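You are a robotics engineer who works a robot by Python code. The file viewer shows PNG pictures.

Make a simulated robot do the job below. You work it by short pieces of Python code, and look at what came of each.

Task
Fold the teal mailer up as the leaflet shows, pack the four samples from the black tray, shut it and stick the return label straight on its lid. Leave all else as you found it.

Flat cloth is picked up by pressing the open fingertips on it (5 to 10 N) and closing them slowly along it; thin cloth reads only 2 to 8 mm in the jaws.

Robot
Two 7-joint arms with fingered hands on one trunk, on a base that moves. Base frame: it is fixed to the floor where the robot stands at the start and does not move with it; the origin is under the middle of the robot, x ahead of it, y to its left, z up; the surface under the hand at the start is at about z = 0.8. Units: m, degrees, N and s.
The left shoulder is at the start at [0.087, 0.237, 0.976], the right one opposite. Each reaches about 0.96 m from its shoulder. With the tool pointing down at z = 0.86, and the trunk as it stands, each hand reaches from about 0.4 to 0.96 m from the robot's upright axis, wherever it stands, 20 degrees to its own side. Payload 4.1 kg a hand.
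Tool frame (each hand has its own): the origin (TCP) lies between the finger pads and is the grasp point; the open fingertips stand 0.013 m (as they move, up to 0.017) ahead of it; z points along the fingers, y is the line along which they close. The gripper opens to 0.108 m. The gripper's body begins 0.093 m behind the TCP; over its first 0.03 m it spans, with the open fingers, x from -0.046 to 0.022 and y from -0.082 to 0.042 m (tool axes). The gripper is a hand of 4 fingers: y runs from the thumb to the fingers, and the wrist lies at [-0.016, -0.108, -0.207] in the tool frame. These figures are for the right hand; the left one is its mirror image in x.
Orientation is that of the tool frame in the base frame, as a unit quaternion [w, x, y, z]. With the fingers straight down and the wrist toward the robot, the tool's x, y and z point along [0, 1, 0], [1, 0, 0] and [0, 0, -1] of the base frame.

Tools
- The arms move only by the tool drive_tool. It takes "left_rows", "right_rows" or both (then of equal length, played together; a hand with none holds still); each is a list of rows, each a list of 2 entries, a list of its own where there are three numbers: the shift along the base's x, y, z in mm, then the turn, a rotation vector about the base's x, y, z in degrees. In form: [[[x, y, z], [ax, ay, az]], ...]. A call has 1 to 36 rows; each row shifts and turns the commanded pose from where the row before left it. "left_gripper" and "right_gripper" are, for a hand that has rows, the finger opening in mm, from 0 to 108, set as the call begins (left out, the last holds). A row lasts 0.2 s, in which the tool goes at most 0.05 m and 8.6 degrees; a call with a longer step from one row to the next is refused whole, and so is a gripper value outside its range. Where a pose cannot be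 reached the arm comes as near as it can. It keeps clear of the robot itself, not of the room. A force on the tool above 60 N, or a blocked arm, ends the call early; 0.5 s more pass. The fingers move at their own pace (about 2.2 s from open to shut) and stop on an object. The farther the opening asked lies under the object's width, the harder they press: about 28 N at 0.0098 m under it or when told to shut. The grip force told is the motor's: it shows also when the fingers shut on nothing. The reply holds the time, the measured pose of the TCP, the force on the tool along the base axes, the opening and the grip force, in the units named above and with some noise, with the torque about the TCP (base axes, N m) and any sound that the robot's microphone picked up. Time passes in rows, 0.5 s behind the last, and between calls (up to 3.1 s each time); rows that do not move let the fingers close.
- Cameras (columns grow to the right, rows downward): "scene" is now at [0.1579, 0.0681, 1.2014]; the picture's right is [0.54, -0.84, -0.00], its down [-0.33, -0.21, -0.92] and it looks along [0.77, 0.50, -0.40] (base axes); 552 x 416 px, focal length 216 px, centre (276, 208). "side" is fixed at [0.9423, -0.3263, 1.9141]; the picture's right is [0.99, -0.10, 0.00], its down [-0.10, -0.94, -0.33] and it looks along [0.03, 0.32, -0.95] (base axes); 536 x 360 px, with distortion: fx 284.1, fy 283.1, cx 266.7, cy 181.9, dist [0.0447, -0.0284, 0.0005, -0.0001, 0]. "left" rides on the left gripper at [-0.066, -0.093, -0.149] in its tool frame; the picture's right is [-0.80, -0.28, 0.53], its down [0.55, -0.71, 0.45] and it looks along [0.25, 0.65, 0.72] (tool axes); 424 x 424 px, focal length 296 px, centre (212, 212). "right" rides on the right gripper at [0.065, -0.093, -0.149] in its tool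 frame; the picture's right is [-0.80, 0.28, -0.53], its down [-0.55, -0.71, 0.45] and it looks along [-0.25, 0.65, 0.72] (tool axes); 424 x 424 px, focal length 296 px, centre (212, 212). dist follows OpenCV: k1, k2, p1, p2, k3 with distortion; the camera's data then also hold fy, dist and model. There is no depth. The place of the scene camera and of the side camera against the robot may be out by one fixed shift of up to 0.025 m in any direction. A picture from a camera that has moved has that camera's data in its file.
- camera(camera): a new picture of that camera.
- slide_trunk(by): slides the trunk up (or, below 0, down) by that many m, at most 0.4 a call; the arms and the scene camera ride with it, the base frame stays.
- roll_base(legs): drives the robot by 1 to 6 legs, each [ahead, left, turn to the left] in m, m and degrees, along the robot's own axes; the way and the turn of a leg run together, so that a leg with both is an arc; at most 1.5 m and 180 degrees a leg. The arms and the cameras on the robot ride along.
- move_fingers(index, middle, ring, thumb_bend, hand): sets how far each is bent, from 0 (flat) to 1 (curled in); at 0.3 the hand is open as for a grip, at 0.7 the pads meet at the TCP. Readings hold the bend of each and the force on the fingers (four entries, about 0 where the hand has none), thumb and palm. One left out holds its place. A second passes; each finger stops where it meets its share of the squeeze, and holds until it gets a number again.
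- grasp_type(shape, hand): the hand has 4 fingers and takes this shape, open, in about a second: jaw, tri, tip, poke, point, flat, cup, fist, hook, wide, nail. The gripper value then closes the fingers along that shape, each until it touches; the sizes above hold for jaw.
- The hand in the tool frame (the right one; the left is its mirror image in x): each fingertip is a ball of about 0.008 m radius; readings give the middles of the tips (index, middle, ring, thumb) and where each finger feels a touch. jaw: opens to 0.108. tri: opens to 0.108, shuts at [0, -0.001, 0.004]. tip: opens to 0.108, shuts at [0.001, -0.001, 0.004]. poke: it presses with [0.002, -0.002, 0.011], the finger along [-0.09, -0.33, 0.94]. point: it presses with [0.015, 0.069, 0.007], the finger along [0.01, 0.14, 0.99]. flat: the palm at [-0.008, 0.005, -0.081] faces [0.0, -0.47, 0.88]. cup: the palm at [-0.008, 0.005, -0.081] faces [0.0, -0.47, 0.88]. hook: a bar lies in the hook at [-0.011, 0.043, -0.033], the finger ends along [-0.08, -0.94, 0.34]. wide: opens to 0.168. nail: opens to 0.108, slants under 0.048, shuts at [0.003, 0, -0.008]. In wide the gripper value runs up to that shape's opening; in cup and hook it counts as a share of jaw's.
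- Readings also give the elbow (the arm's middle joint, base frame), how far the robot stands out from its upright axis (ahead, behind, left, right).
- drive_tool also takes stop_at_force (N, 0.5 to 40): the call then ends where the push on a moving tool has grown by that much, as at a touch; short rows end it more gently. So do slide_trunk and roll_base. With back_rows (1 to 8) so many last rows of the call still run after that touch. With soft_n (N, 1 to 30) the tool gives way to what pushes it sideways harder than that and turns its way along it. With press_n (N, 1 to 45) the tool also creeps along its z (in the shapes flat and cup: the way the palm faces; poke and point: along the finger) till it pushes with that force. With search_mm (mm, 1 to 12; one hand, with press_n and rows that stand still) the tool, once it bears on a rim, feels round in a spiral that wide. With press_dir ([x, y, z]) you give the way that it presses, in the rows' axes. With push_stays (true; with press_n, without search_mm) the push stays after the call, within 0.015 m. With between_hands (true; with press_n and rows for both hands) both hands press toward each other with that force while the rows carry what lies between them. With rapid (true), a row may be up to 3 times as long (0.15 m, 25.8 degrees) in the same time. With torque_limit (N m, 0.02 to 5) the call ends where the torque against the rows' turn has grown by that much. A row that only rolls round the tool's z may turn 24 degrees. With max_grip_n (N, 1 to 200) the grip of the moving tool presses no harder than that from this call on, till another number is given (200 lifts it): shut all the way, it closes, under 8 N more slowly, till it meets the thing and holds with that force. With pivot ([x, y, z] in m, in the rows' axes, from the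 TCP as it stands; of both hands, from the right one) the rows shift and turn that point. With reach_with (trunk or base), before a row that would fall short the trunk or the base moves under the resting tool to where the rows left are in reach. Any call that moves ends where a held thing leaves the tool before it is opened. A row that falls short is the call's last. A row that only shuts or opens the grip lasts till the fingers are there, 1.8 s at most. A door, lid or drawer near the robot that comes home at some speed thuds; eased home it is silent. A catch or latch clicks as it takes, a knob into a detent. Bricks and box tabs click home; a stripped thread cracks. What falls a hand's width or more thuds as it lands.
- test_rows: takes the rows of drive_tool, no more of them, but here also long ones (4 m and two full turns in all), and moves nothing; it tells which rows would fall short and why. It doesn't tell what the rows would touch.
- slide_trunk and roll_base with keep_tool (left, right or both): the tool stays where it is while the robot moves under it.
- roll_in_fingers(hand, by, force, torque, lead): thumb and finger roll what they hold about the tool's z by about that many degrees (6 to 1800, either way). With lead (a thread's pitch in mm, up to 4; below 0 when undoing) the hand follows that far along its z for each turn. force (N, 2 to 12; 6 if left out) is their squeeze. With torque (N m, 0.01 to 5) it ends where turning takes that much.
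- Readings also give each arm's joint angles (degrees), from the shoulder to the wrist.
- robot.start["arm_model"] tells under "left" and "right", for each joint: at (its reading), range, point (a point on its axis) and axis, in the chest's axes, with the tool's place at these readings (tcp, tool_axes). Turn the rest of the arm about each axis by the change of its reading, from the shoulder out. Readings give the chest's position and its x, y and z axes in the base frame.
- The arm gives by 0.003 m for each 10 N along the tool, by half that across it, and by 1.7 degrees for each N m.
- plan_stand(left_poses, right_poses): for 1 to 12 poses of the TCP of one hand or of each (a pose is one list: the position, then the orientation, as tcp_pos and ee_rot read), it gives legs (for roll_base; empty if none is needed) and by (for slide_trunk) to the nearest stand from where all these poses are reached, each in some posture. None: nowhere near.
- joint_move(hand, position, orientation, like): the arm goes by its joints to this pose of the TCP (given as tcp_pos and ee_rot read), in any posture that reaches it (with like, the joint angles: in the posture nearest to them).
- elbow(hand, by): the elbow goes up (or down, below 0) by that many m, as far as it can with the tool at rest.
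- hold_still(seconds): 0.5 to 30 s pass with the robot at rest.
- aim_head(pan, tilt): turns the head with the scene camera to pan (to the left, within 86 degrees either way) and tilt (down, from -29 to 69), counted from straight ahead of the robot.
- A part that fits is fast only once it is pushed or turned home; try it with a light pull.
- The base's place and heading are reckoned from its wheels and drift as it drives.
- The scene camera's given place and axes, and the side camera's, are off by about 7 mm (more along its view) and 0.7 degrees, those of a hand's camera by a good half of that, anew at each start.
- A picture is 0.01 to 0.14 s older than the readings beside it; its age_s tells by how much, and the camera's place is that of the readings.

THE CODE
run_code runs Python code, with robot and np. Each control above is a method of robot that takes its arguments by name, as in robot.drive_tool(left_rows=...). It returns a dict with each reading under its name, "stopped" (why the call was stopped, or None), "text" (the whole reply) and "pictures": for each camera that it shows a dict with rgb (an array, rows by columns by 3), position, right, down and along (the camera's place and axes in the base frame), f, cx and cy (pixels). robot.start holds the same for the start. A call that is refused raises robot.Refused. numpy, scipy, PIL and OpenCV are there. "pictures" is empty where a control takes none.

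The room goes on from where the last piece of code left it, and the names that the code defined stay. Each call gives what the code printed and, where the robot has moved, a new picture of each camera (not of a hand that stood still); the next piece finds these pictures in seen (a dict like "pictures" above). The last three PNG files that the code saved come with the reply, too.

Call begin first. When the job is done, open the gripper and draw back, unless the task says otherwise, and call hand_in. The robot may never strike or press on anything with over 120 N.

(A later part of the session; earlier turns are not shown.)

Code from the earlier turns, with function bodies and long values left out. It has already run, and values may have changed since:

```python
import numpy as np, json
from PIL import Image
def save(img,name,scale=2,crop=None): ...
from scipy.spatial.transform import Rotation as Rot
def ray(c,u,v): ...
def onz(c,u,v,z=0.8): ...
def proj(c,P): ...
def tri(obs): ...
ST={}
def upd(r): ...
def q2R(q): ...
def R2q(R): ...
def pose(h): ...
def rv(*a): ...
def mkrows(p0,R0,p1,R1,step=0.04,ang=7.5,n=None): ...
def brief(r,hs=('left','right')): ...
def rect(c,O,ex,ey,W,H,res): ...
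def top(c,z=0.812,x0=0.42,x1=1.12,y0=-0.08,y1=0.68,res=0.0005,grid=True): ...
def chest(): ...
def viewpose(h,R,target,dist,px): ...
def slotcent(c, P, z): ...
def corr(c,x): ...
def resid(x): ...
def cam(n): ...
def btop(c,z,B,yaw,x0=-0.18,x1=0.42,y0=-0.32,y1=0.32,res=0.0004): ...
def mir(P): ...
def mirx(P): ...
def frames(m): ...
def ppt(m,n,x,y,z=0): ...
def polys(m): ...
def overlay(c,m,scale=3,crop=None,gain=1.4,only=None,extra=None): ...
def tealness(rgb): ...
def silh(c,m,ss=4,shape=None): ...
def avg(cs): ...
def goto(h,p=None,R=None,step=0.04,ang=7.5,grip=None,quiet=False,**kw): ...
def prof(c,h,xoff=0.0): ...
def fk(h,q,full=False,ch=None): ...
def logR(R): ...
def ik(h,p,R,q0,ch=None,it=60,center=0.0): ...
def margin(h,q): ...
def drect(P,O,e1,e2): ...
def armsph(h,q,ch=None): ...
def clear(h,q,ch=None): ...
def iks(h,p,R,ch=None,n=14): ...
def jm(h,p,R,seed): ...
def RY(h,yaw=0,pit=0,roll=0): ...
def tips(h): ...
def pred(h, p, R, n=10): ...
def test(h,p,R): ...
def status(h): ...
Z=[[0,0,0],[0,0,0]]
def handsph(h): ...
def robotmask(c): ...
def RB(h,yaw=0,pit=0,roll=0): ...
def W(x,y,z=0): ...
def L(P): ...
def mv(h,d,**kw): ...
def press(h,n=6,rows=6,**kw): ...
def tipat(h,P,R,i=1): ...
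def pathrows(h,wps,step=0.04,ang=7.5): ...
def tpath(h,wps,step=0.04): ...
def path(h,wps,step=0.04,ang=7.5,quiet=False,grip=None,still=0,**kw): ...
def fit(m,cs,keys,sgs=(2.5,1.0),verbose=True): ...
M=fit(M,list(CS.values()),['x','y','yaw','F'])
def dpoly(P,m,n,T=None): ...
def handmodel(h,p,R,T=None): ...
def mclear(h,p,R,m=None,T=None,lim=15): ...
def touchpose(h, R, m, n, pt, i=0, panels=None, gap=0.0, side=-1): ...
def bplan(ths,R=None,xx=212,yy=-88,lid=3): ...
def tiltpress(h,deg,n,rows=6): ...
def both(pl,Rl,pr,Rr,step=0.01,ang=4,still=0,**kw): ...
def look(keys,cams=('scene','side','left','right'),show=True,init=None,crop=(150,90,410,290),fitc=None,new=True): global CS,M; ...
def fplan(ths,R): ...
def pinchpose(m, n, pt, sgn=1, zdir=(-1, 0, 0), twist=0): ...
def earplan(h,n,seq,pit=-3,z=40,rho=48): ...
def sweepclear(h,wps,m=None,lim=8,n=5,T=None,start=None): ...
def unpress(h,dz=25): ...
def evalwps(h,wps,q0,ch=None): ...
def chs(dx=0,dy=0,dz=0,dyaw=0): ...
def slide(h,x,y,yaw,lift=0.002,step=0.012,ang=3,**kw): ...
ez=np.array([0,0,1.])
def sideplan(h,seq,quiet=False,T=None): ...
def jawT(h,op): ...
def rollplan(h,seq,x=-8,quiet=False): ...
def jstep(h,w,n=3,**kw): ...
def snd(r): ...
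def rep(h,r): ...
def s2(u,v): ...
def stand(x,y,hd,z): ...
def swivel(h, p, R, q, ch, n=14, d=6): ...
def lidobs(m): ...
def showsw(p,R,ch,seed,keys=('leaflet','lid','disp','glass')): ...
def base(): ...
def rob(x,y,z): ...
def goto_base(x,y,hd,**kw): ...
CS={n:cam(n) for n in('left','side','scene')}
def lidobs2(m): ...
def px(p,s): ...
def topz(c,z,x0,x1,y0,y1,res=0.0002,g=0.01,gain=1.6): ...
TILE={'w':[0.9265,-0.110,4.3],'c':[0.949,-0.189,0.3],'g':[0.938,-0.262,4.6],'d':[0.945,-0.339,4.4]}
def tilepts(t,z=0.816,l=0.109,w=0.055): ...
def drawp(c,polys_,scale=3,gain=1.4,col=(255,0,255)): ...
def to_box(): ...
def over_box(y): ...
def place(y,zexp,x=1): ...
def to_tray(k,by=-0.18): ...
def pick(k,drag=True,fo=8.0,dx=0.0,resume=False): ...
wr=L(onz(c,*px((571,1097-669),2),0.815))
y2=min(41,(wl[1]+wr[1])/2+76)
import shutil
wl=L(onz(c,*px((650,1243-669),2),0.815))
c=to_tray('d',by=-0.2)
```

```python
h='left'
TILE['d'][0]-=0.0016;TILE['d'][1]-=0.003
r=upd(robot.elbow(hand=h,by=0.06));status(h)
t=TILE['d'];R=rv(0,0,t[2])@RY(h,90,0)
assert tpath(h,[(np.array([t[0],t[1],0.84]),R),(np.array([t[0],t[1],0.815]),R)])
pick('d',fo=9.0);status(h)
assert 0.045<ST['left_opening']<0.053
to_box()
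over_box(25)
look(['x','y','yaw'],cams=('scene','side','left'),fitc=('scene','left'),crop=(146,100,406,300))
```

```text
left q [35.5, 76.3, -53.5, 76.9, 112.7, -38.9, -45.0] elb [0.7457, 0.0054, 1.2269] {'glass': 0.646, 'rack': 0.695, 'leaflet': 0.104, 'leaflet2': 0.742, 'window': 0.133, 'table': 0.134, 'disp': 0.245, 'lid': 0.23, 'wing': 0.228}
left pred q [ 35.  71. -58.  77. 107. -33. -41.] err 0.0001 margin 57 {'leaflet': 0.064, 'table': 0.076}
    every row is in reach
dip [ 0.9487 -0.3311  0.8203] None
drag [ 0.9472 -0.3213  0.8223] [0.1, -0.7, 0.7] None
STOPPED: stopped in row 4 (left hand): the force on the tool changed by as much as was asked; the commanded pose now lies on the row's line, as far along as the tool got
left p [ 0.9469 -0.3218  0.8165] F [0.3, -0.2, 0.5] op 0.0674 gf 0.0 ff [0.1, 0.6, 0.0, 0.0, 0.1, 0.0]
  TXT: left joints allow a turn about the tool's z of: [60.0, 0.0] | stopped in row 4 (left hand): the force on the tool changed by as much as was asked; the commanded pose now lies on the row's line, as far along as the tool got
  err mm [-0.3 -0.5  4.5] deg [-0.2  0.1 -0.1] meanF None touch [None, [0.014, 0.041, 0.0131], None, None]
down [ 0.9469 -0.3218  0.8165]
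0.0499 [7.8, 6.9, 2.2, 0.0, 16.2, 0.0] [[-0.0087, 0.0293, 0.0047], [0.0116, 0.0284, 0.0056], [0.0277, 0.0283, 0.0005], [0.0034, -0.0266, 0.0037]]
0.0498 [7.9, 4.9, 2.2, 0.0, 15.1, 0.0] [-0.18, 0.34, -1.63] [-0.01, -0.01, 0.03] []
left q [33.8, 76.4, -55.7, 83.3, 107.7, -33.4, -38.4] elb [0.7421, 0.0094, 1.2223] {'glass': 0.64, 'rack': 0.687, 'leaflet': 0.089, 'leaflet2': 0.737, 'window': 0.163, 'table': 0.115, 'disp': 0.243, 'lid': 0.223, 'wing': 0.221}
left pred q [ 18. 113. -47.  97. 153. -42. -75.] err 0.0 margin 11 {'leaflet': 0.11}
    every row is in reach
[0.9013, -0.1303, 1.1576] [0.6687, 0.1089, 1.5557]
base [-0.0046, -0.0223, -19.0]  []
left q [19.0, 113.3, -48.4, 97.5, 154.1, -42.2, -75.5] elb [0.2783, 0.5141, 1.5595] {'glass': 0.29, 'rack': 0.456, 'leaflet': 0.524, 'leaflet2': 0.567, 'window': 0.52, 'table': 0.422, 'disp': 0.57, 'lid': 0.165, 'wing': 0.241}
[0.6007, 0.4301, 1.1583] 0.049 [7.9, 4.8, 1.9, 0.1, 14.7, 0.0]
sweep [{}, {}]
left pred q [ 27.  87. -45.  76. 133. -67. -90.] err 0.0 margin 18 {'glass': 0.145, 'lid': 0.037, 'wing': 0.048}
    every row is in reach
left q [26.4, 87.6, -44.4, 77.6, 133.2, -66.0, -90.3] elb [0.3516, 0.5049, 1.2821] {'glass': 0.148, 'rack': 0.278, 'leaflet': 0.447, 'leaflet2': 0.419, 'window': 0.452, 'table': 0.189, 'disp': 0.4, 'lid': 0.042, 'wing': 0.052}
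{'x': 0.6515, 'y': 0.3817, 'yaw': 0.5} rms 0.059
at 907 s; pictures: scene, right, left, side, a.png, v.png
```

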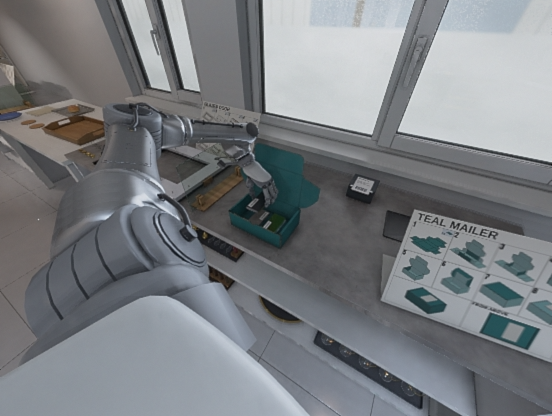

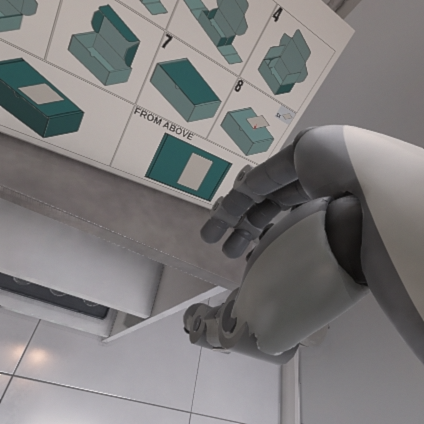

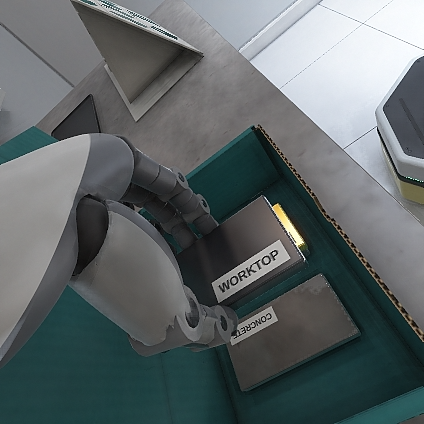

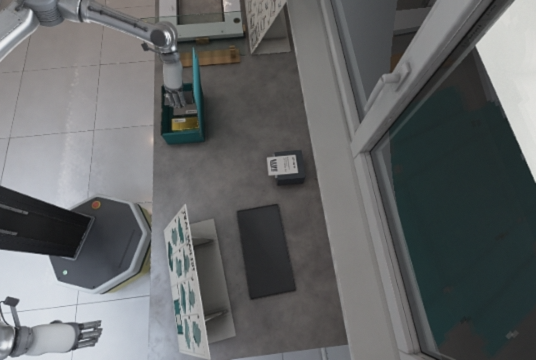

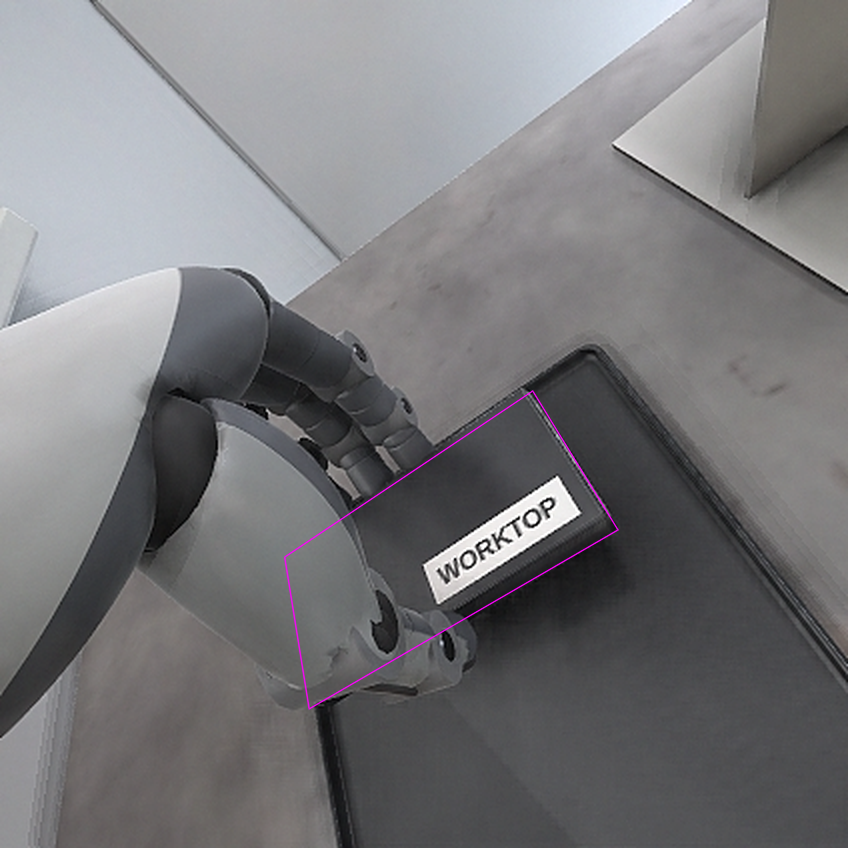

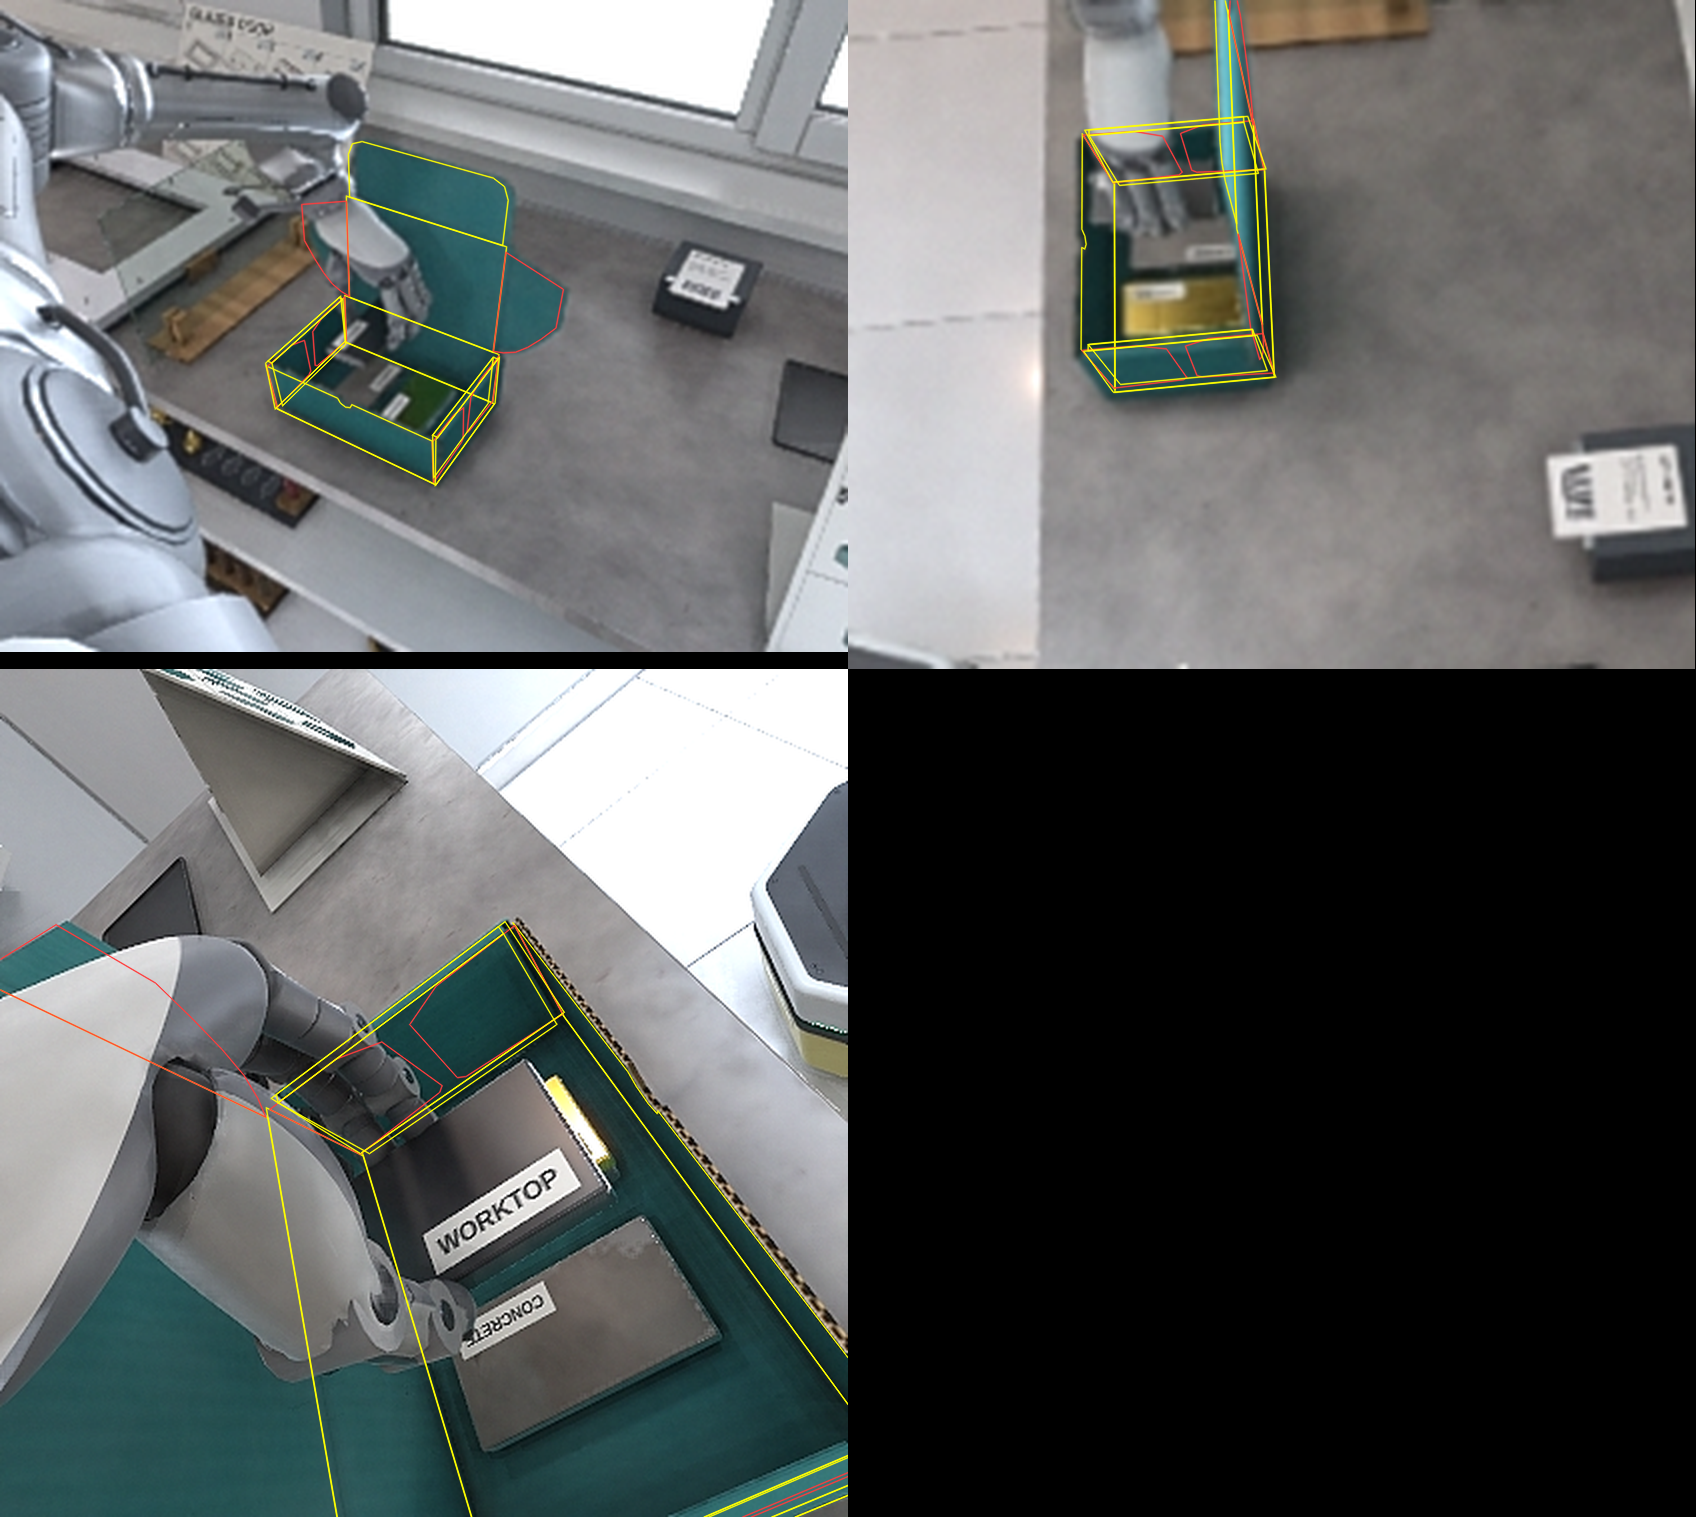

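```python
c=CS['left']
P=np.array([L(onz(c,*px((p[0],p[1]-669),2),0.815)) for p in[(642,1216),(720,1337),(484,1447)]]);print(P.round(1))
place(float(np.clip((P[0,1]+P[1,1])/2,39,41.5)),28,x=1)
look(None,cams=('scene','side','left'),crop=(146,100,406,300))
save(np.clip(CS['left']['rgb']*1.5,0,255),'a.png',2.5)
```

```text
[[-52.9  13.1  15. ]
 [-53.   67.8  15. ]
 [ 54.2  64.9  15. ]]
STOPPED: stopped in row 7 (left hand): the force on the tool changed by as much as was asked; the commanded pose now lies on the row's line, as far along as the tool got
left p [0.6531 0.4248 0.8279] F [-0.6, -0.5, 0.5] op 0.0485 gf 16.2 ff [7.3, 4.8, 2.4, 0.0, 14.8, 0.1]
  TXT: left joints allow a turn about the tool's z of: [100.0, -50.0] | stopped in row 7 (left hand): the force on the tool changed by as much as was asked; the commanded pose now lies on the row's line, as far along as the tool got
  err mm [1.  2.6 5.9] deg [-0.1  0.1  0. ] meanF None touch [[-0.0085, 0.0275, 0.0041], [0.0094, 0.0281, 0.0035], [0.026, 0.0282, 0.0009], [0.0034, -0.0277, 0.0027]]
down at [ 2.  43.1 27.9] ["stopped in row 7 (left hand): the force on the tool changed by as much as was asked; the commanded pose now lies on the row's line, as far along as the tool got"]
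0.0602 [0.1, 0.1, 0.0, 0.1, 0.0, 0.1] []
[]
at 919 s; pictures: scene, left, side, v.png, a.png
```

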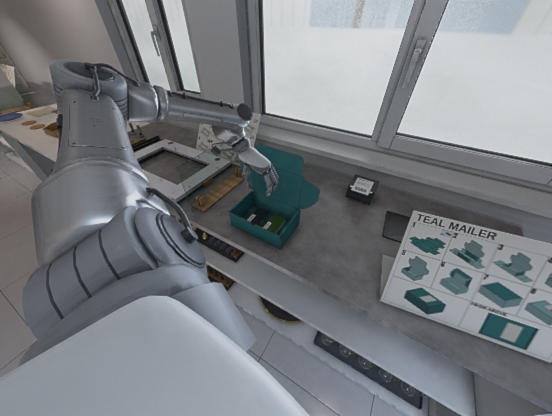

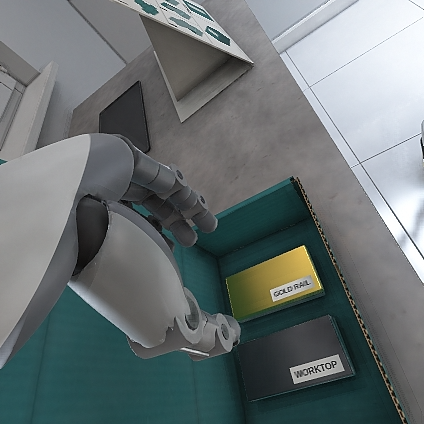

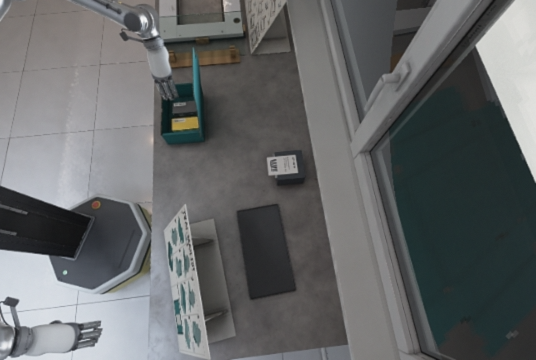

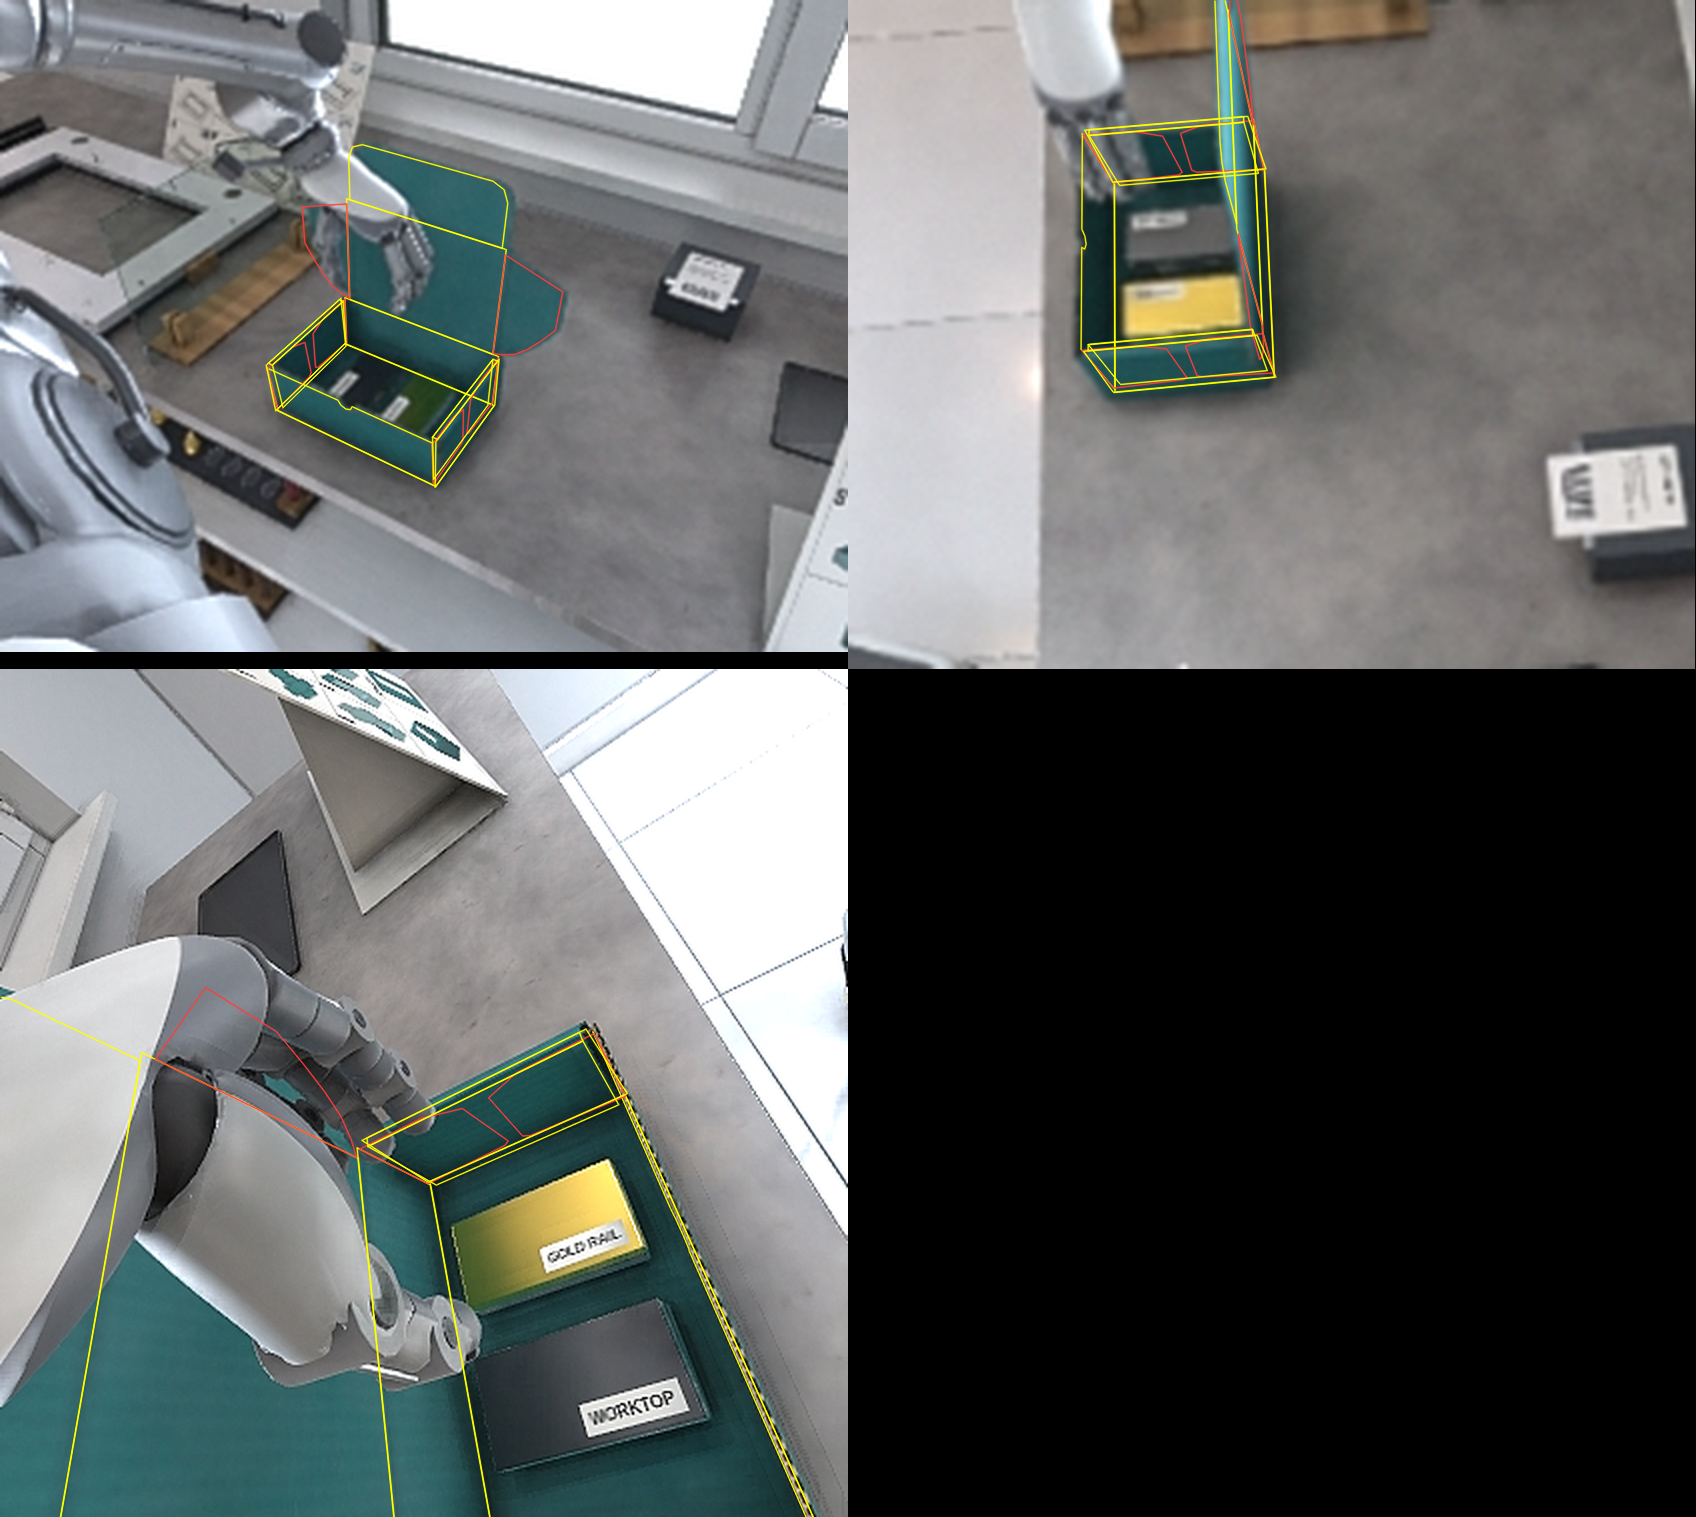

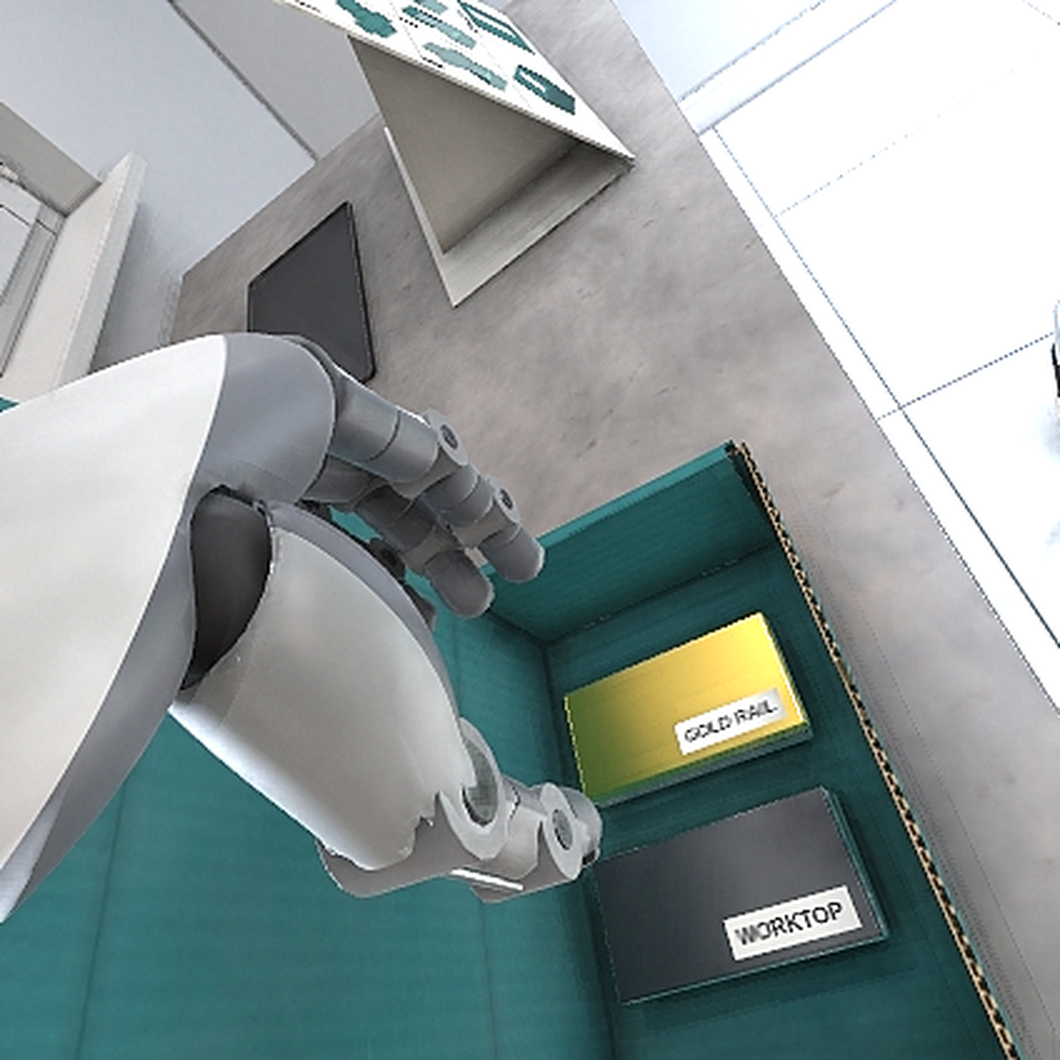

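```python
h='left';R=RB(h,90,0)
M['y']-=0.002
wps=[(W(-6,116,125),R),(W(-6,116.5,60),R)]
sweepclear(h,wps,T=jawT(h,42))
assert tpath(h,wps)
path(h,wps[:1],step=0.025,grip=42,quiet=True)
r=path(h,wps[1:],step=0.015,stop_at_force=4,quiet=True);assert not r['stopped'];status(h)
r=upd(robot.drive_tool(left_rows=[Z]*7,left_gripper=0,max_grip_n=12));rep(h,r)
r=slide(h,M['x'],0.295,0.3,lift=0.0,step=0.008);print(snd(r))
r=upd(robot.drive_tool(left_rows=[Z]*4,left_gripper=45));rep(h,r)
p,R=pose(h)
wps=[(p+ez*0.07,R),(np.array([0.52,0.46,1.0]),RY(h,60,0))]
assert tpath(h,wps);path(h,wps,step=0.025,quiet=True)
r=upd(robot.elbow(hand=h,by=-0.2));status(h)
look(['x','y','yaw'],cams=('scene','side','left'),fitc=('scene','left'),crop=(146,100,406,300))
```

```text
sweep [{}, {}]
left pred q [  27.   76.  -43.   47.  130.  -79. -108.] err 0.0002 margin 26 {'glass': 0.034, 'table': 0.121, 'lid': 0.05, 'wing': 0.045}
    every row is in reach
left q [26.2, 76.1, -42.0, 47.6, 130.4, -79.4, -108.5] elb [0.3768, 0.4774, 1.215] {'glass': 0.03, 'rack': 0.168, 'leaflet': 0.551, 'leaflet2': 0.36, 'window': 0.457, 'table': 0.123, 'disp': 0.451, 'lid': 0.052, 'wing': 0.047}
op 0.0038 f [ -5. 110.  56.] th [ -6. 132.  58.] F [0.09, -0.99, 0.17] ff [6.3, 3.3, 2.0, 0.1, 10.3, 0.0] gf 12.3 []
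left pred q [ 24.  80. -44.  69. 131. -66. -96.] err 0.0001 margin 33 {'glass': 0.031, 'table': 0.122, 'lid': 0.041, 'wing': 0.043}
    every row is in reach
left p [0.6456 0.4127 0.86  ] F [-0.6, 1.1, -0.1] op 0.0039 gf 12.2 ff [6.6, 1.9, 1.6, 0.0, 11.1, 0.0]
  TXT: left joints allow a turn about the tool's z of: [110.0, -50.0]
  err mm [ 0.3 -1.2 -0.7] deg [0.  0.  0.3] meanF None touch [[-0.0096, 0.0018, 0.0048], [0.0106, 0.0023, 0.0036], [0.0273, 0.0002, -0.0004], [0.0004, -0.0072, 0.0031]]
[]
op 0.0448 f [-5. 88. 57.] th [ -3. 149.  57.] F [-0.11, 0.31, -0.28] ff [0.0, 0.1, 0.0, 0.0, 0.1, 0.0] gf 0.1 []
left pred q [ 42. 119. -83. 103. 163. -39. -91.] err 0.0066 margin 1 {'glass': 0.123, 'lid': 0.044, 'wing': 0.052}
    every row is in reach
left q [135.6, 144.5, -142.2, 108.0, 108.0, -65.0, -55.5] elb [0.1403, 0.5396, 1.2559] {'glass': 0.161, 'rack': 0.306, 'leaflet': 0.54, 'leaflet2': 0.545, 'window': 0.599, 'table': 0.264, 'disp': 0.558, 'lid': 0.181, 'wing': 0.192}
{'x': 0.6539, 'y': 0.2958, 'yaw': 1.9} rms 0.123
at 938 s; pictures: scene, left, side, v.png
```

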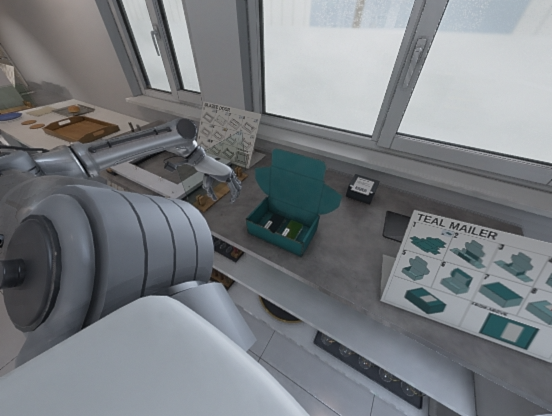

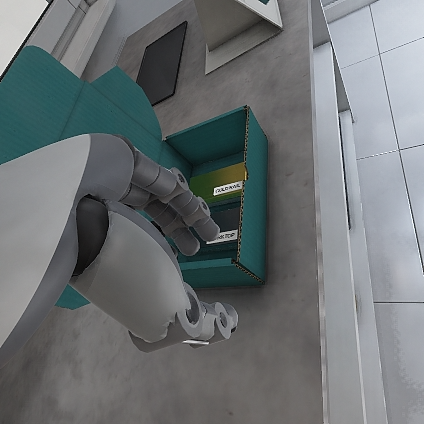

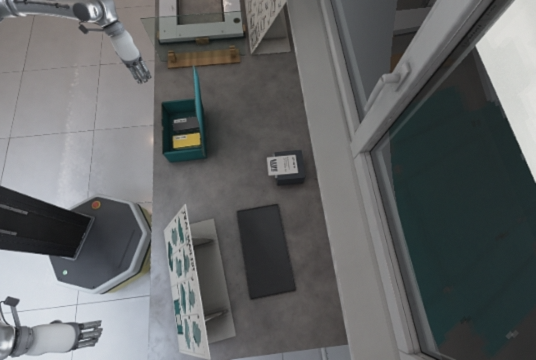

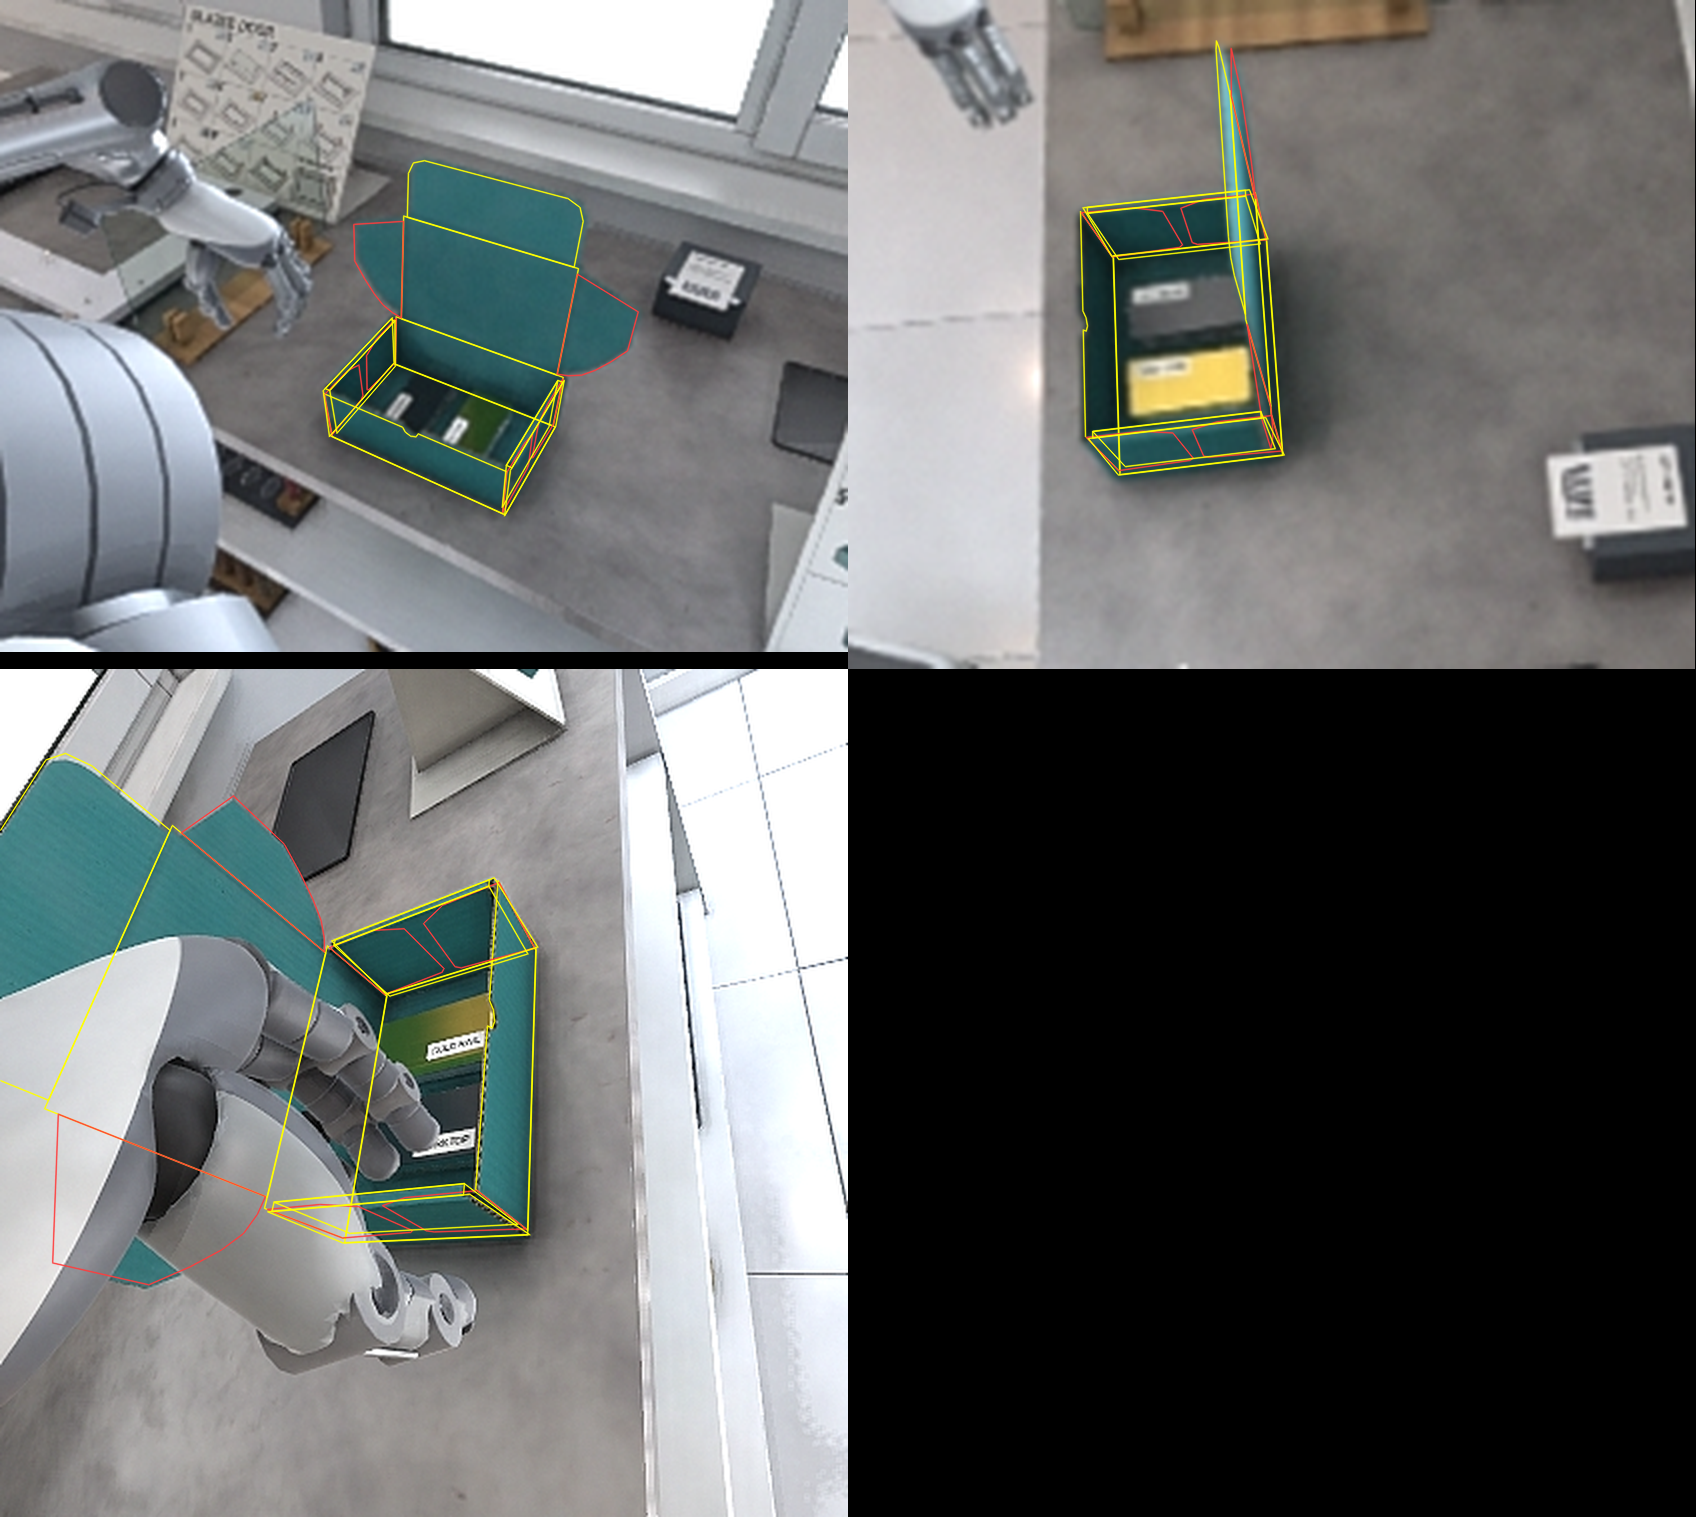

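```python
def tp(h,wps,mincl=0.03,skip=('table','lid','wing')):
    # reach test plus a hard check of the arm's room to the fixed things
    p0,R0=pose(h);q=np.array(ST[h+'_joint angles']);cm={}
    for w in wps:
        p,R=np.asarray(w[0],float),w[1];ww=logR(R@R0.T);n=max(1,int(max(np.linalg.norm(p-p0)/0.03,np.linalg.norm(ww)/0.15)))
        for u in np.linspace(0,1,n+1)[1:]:
            q,e=ik(h,p0+(p-p0)*u,Rot.from_rotvec(ww*u).as_matrix()@R0,q)
            for k,v in clear(h,q).items():cm[k]=min(cm.get(k,9),v)
        p0,R0=p,R
    ok=tpath(h,wps);bad={k:v for k,v in cm.items() if k not in skip and v<mincl}
    if bad:print('TOO NEAR',bad)
    return ok and not bad
goto_base(-0.14,0.0,-19)
goto_base(-0.24,0.29,0)
r=upd(robot.aim_head(pan=0,tilt=50))
h='left';print(pose(h)[0]);status(h)
q0=np.array(ST['left_joint angles']);p=rob(0.48,0.45,1.0);R=RY(h,30,0)
q1,e=ik(h,p,R,[30,50,-35,125,50,-80,30],it=70,center=0.05);print(q1.round(),e)
print([fk(h,q0+(q1-q0)*u)[0].round(2).tolist() for u in np.linspace(0,1,7)])
print([min(clear(h,q0+(q1-q0)*u).values()) for u in np.linspace(0,1,7)])
```

```text
base [-0.1334, 0.0028, -18.7]  []
base [-0.2391, 0.2801, 0.1]  []
[0.101  0.9089 1.002 ]
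left q [135.5, 144.4, -142.2, 108.0, 108.0, -64.9, -55.5] elb [-0.2886, 0.8663, 1.2592] {'glass': 0.448, 'rack': 0.527, 'leaflet': 1.013, 'leaflet2': 0.869, 'window': 1.018, 'table': 0.456, 'disp': 1.146, 'lid': 0.726, 'wing': 0.69}
[-10.  82.  -2. 127.  74. -49.   5.] 1.01545084831776e-05
[[0.1, 0.91, 1.0], [0.1, 0.98, 1.1], [0.16, 0.97, 1.16], [0.23, 0.91, 1.14], [0.27, 0.82, 1.08], [0.27, 0.74, 1.02], [0.24, 0.73, 1.0]]
[0.448, 0.483, 0.434, 0.336, 0.253, 0.23, 0.258]
at 944 s; pictures: scene, right, left, side
```

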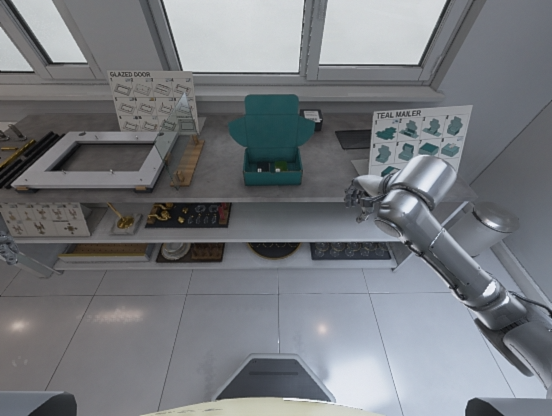

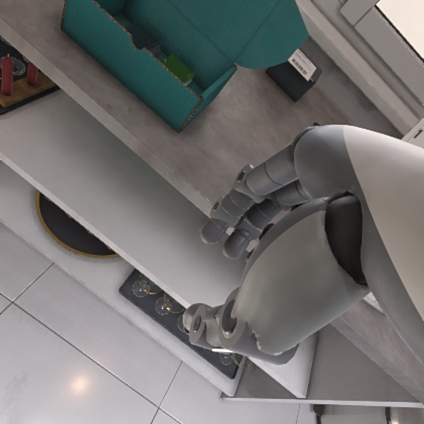

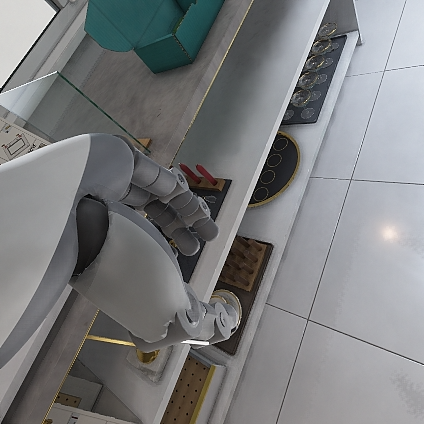

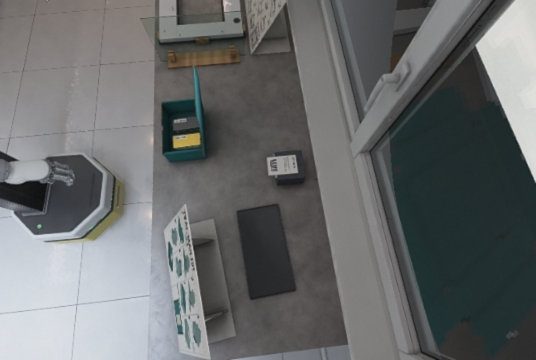

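```python
h='left'
r=upd(robot.joint_move(hand=h,position=[float(v) for v in p],orientation=R2q(R),like=[float(v) for v in q1]));print(snd(r));status(h)
wps=[(rob(0.56,0.24,0.98),RY(h,12,0))]
assert tp(h,wps);path(h,wps,step=0.035,quiet=True);status(h)
r=upd(robot.elbow(hand=h,by=-0.12));status(h)
goto_base(-0.12,0.29,0)
look(['x','y','yaw','B','lid','F'],fitc=('scene','left','right'));print(M,ST['chest position'])
```

```text
[]
left q [-11.0, 82.1, -1.4, 127.3, 73.2, -48.2, 5.6] elb [-0.1748, 0.9017, 1.2407] {'glass': 0.261, 'rack': 0.385, 'leaflet': 0.898, 'leaflet2': 0.739, 'window': 0.879, 'table': 0.355, 'disp': 0.931, 'lid': 0.518, 'wing': 0.492}
left pred q [ 24.  51. -35. 130.  31. -82.  48.] err 0.0 margin 12 {}
    every row is in reach
left q [23.8, 50.5, -34.9, 130.5, 30.8, -82.2, 47.7] elb [0.0002, 0.794, 1.0791] {'glass': 0.232, 'rack': 0.333, 'leaflet': 0.679, 'leaflet2': 0.679, 'window': 0.8, 'table': 0.29, 'disp': 0.749, 'lid': 0.381, 'wing': 0.38}
left q [17.3, 18.7, -11.1, 128.2, 18.1, -101.7, 16.5] elb [-0.0183, 0.6311, 0.9536] {'glass': 0.232, 'rack': 0.333, 'leaflet': 0.679, 'leaflet2': 0.679, 'window': 0.8, 'table': 0.291, 'disp': 0.749, 'lid': 0.381, 'wing': 0.38}
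base [-0.1181, 0.2906, -0.1]  []
{'x': 0.6519, 'y': 0.2972, 'yaw': 2.4, 'B': 83.7, 'lid': 2.3, 'F': 86.5} rms 0.121
{'x': 0.651850673718639, 'y': 0.2972173458264654, 'yaw': 2.4266227987525046, 'z': 0.8018, 'pitch': 0, 'roll': 0, 'F': 86.4601342861722, 'B': 83.6706882939264, 'lid': 2.305061013518888, 'wR': -3, 'T': 0, 'eBR': 90, 'eFR': 90, 'eBL': 90, 'eFL': 90, 'sL': 90, 'tL': 90, 'iL': 90, 'sR': 90, 'tR': 90, 'iR': 90} [-0.1157, 0.2914, 1.2928]
at 955 s; pictures: scene, right, left, side, v.png
```

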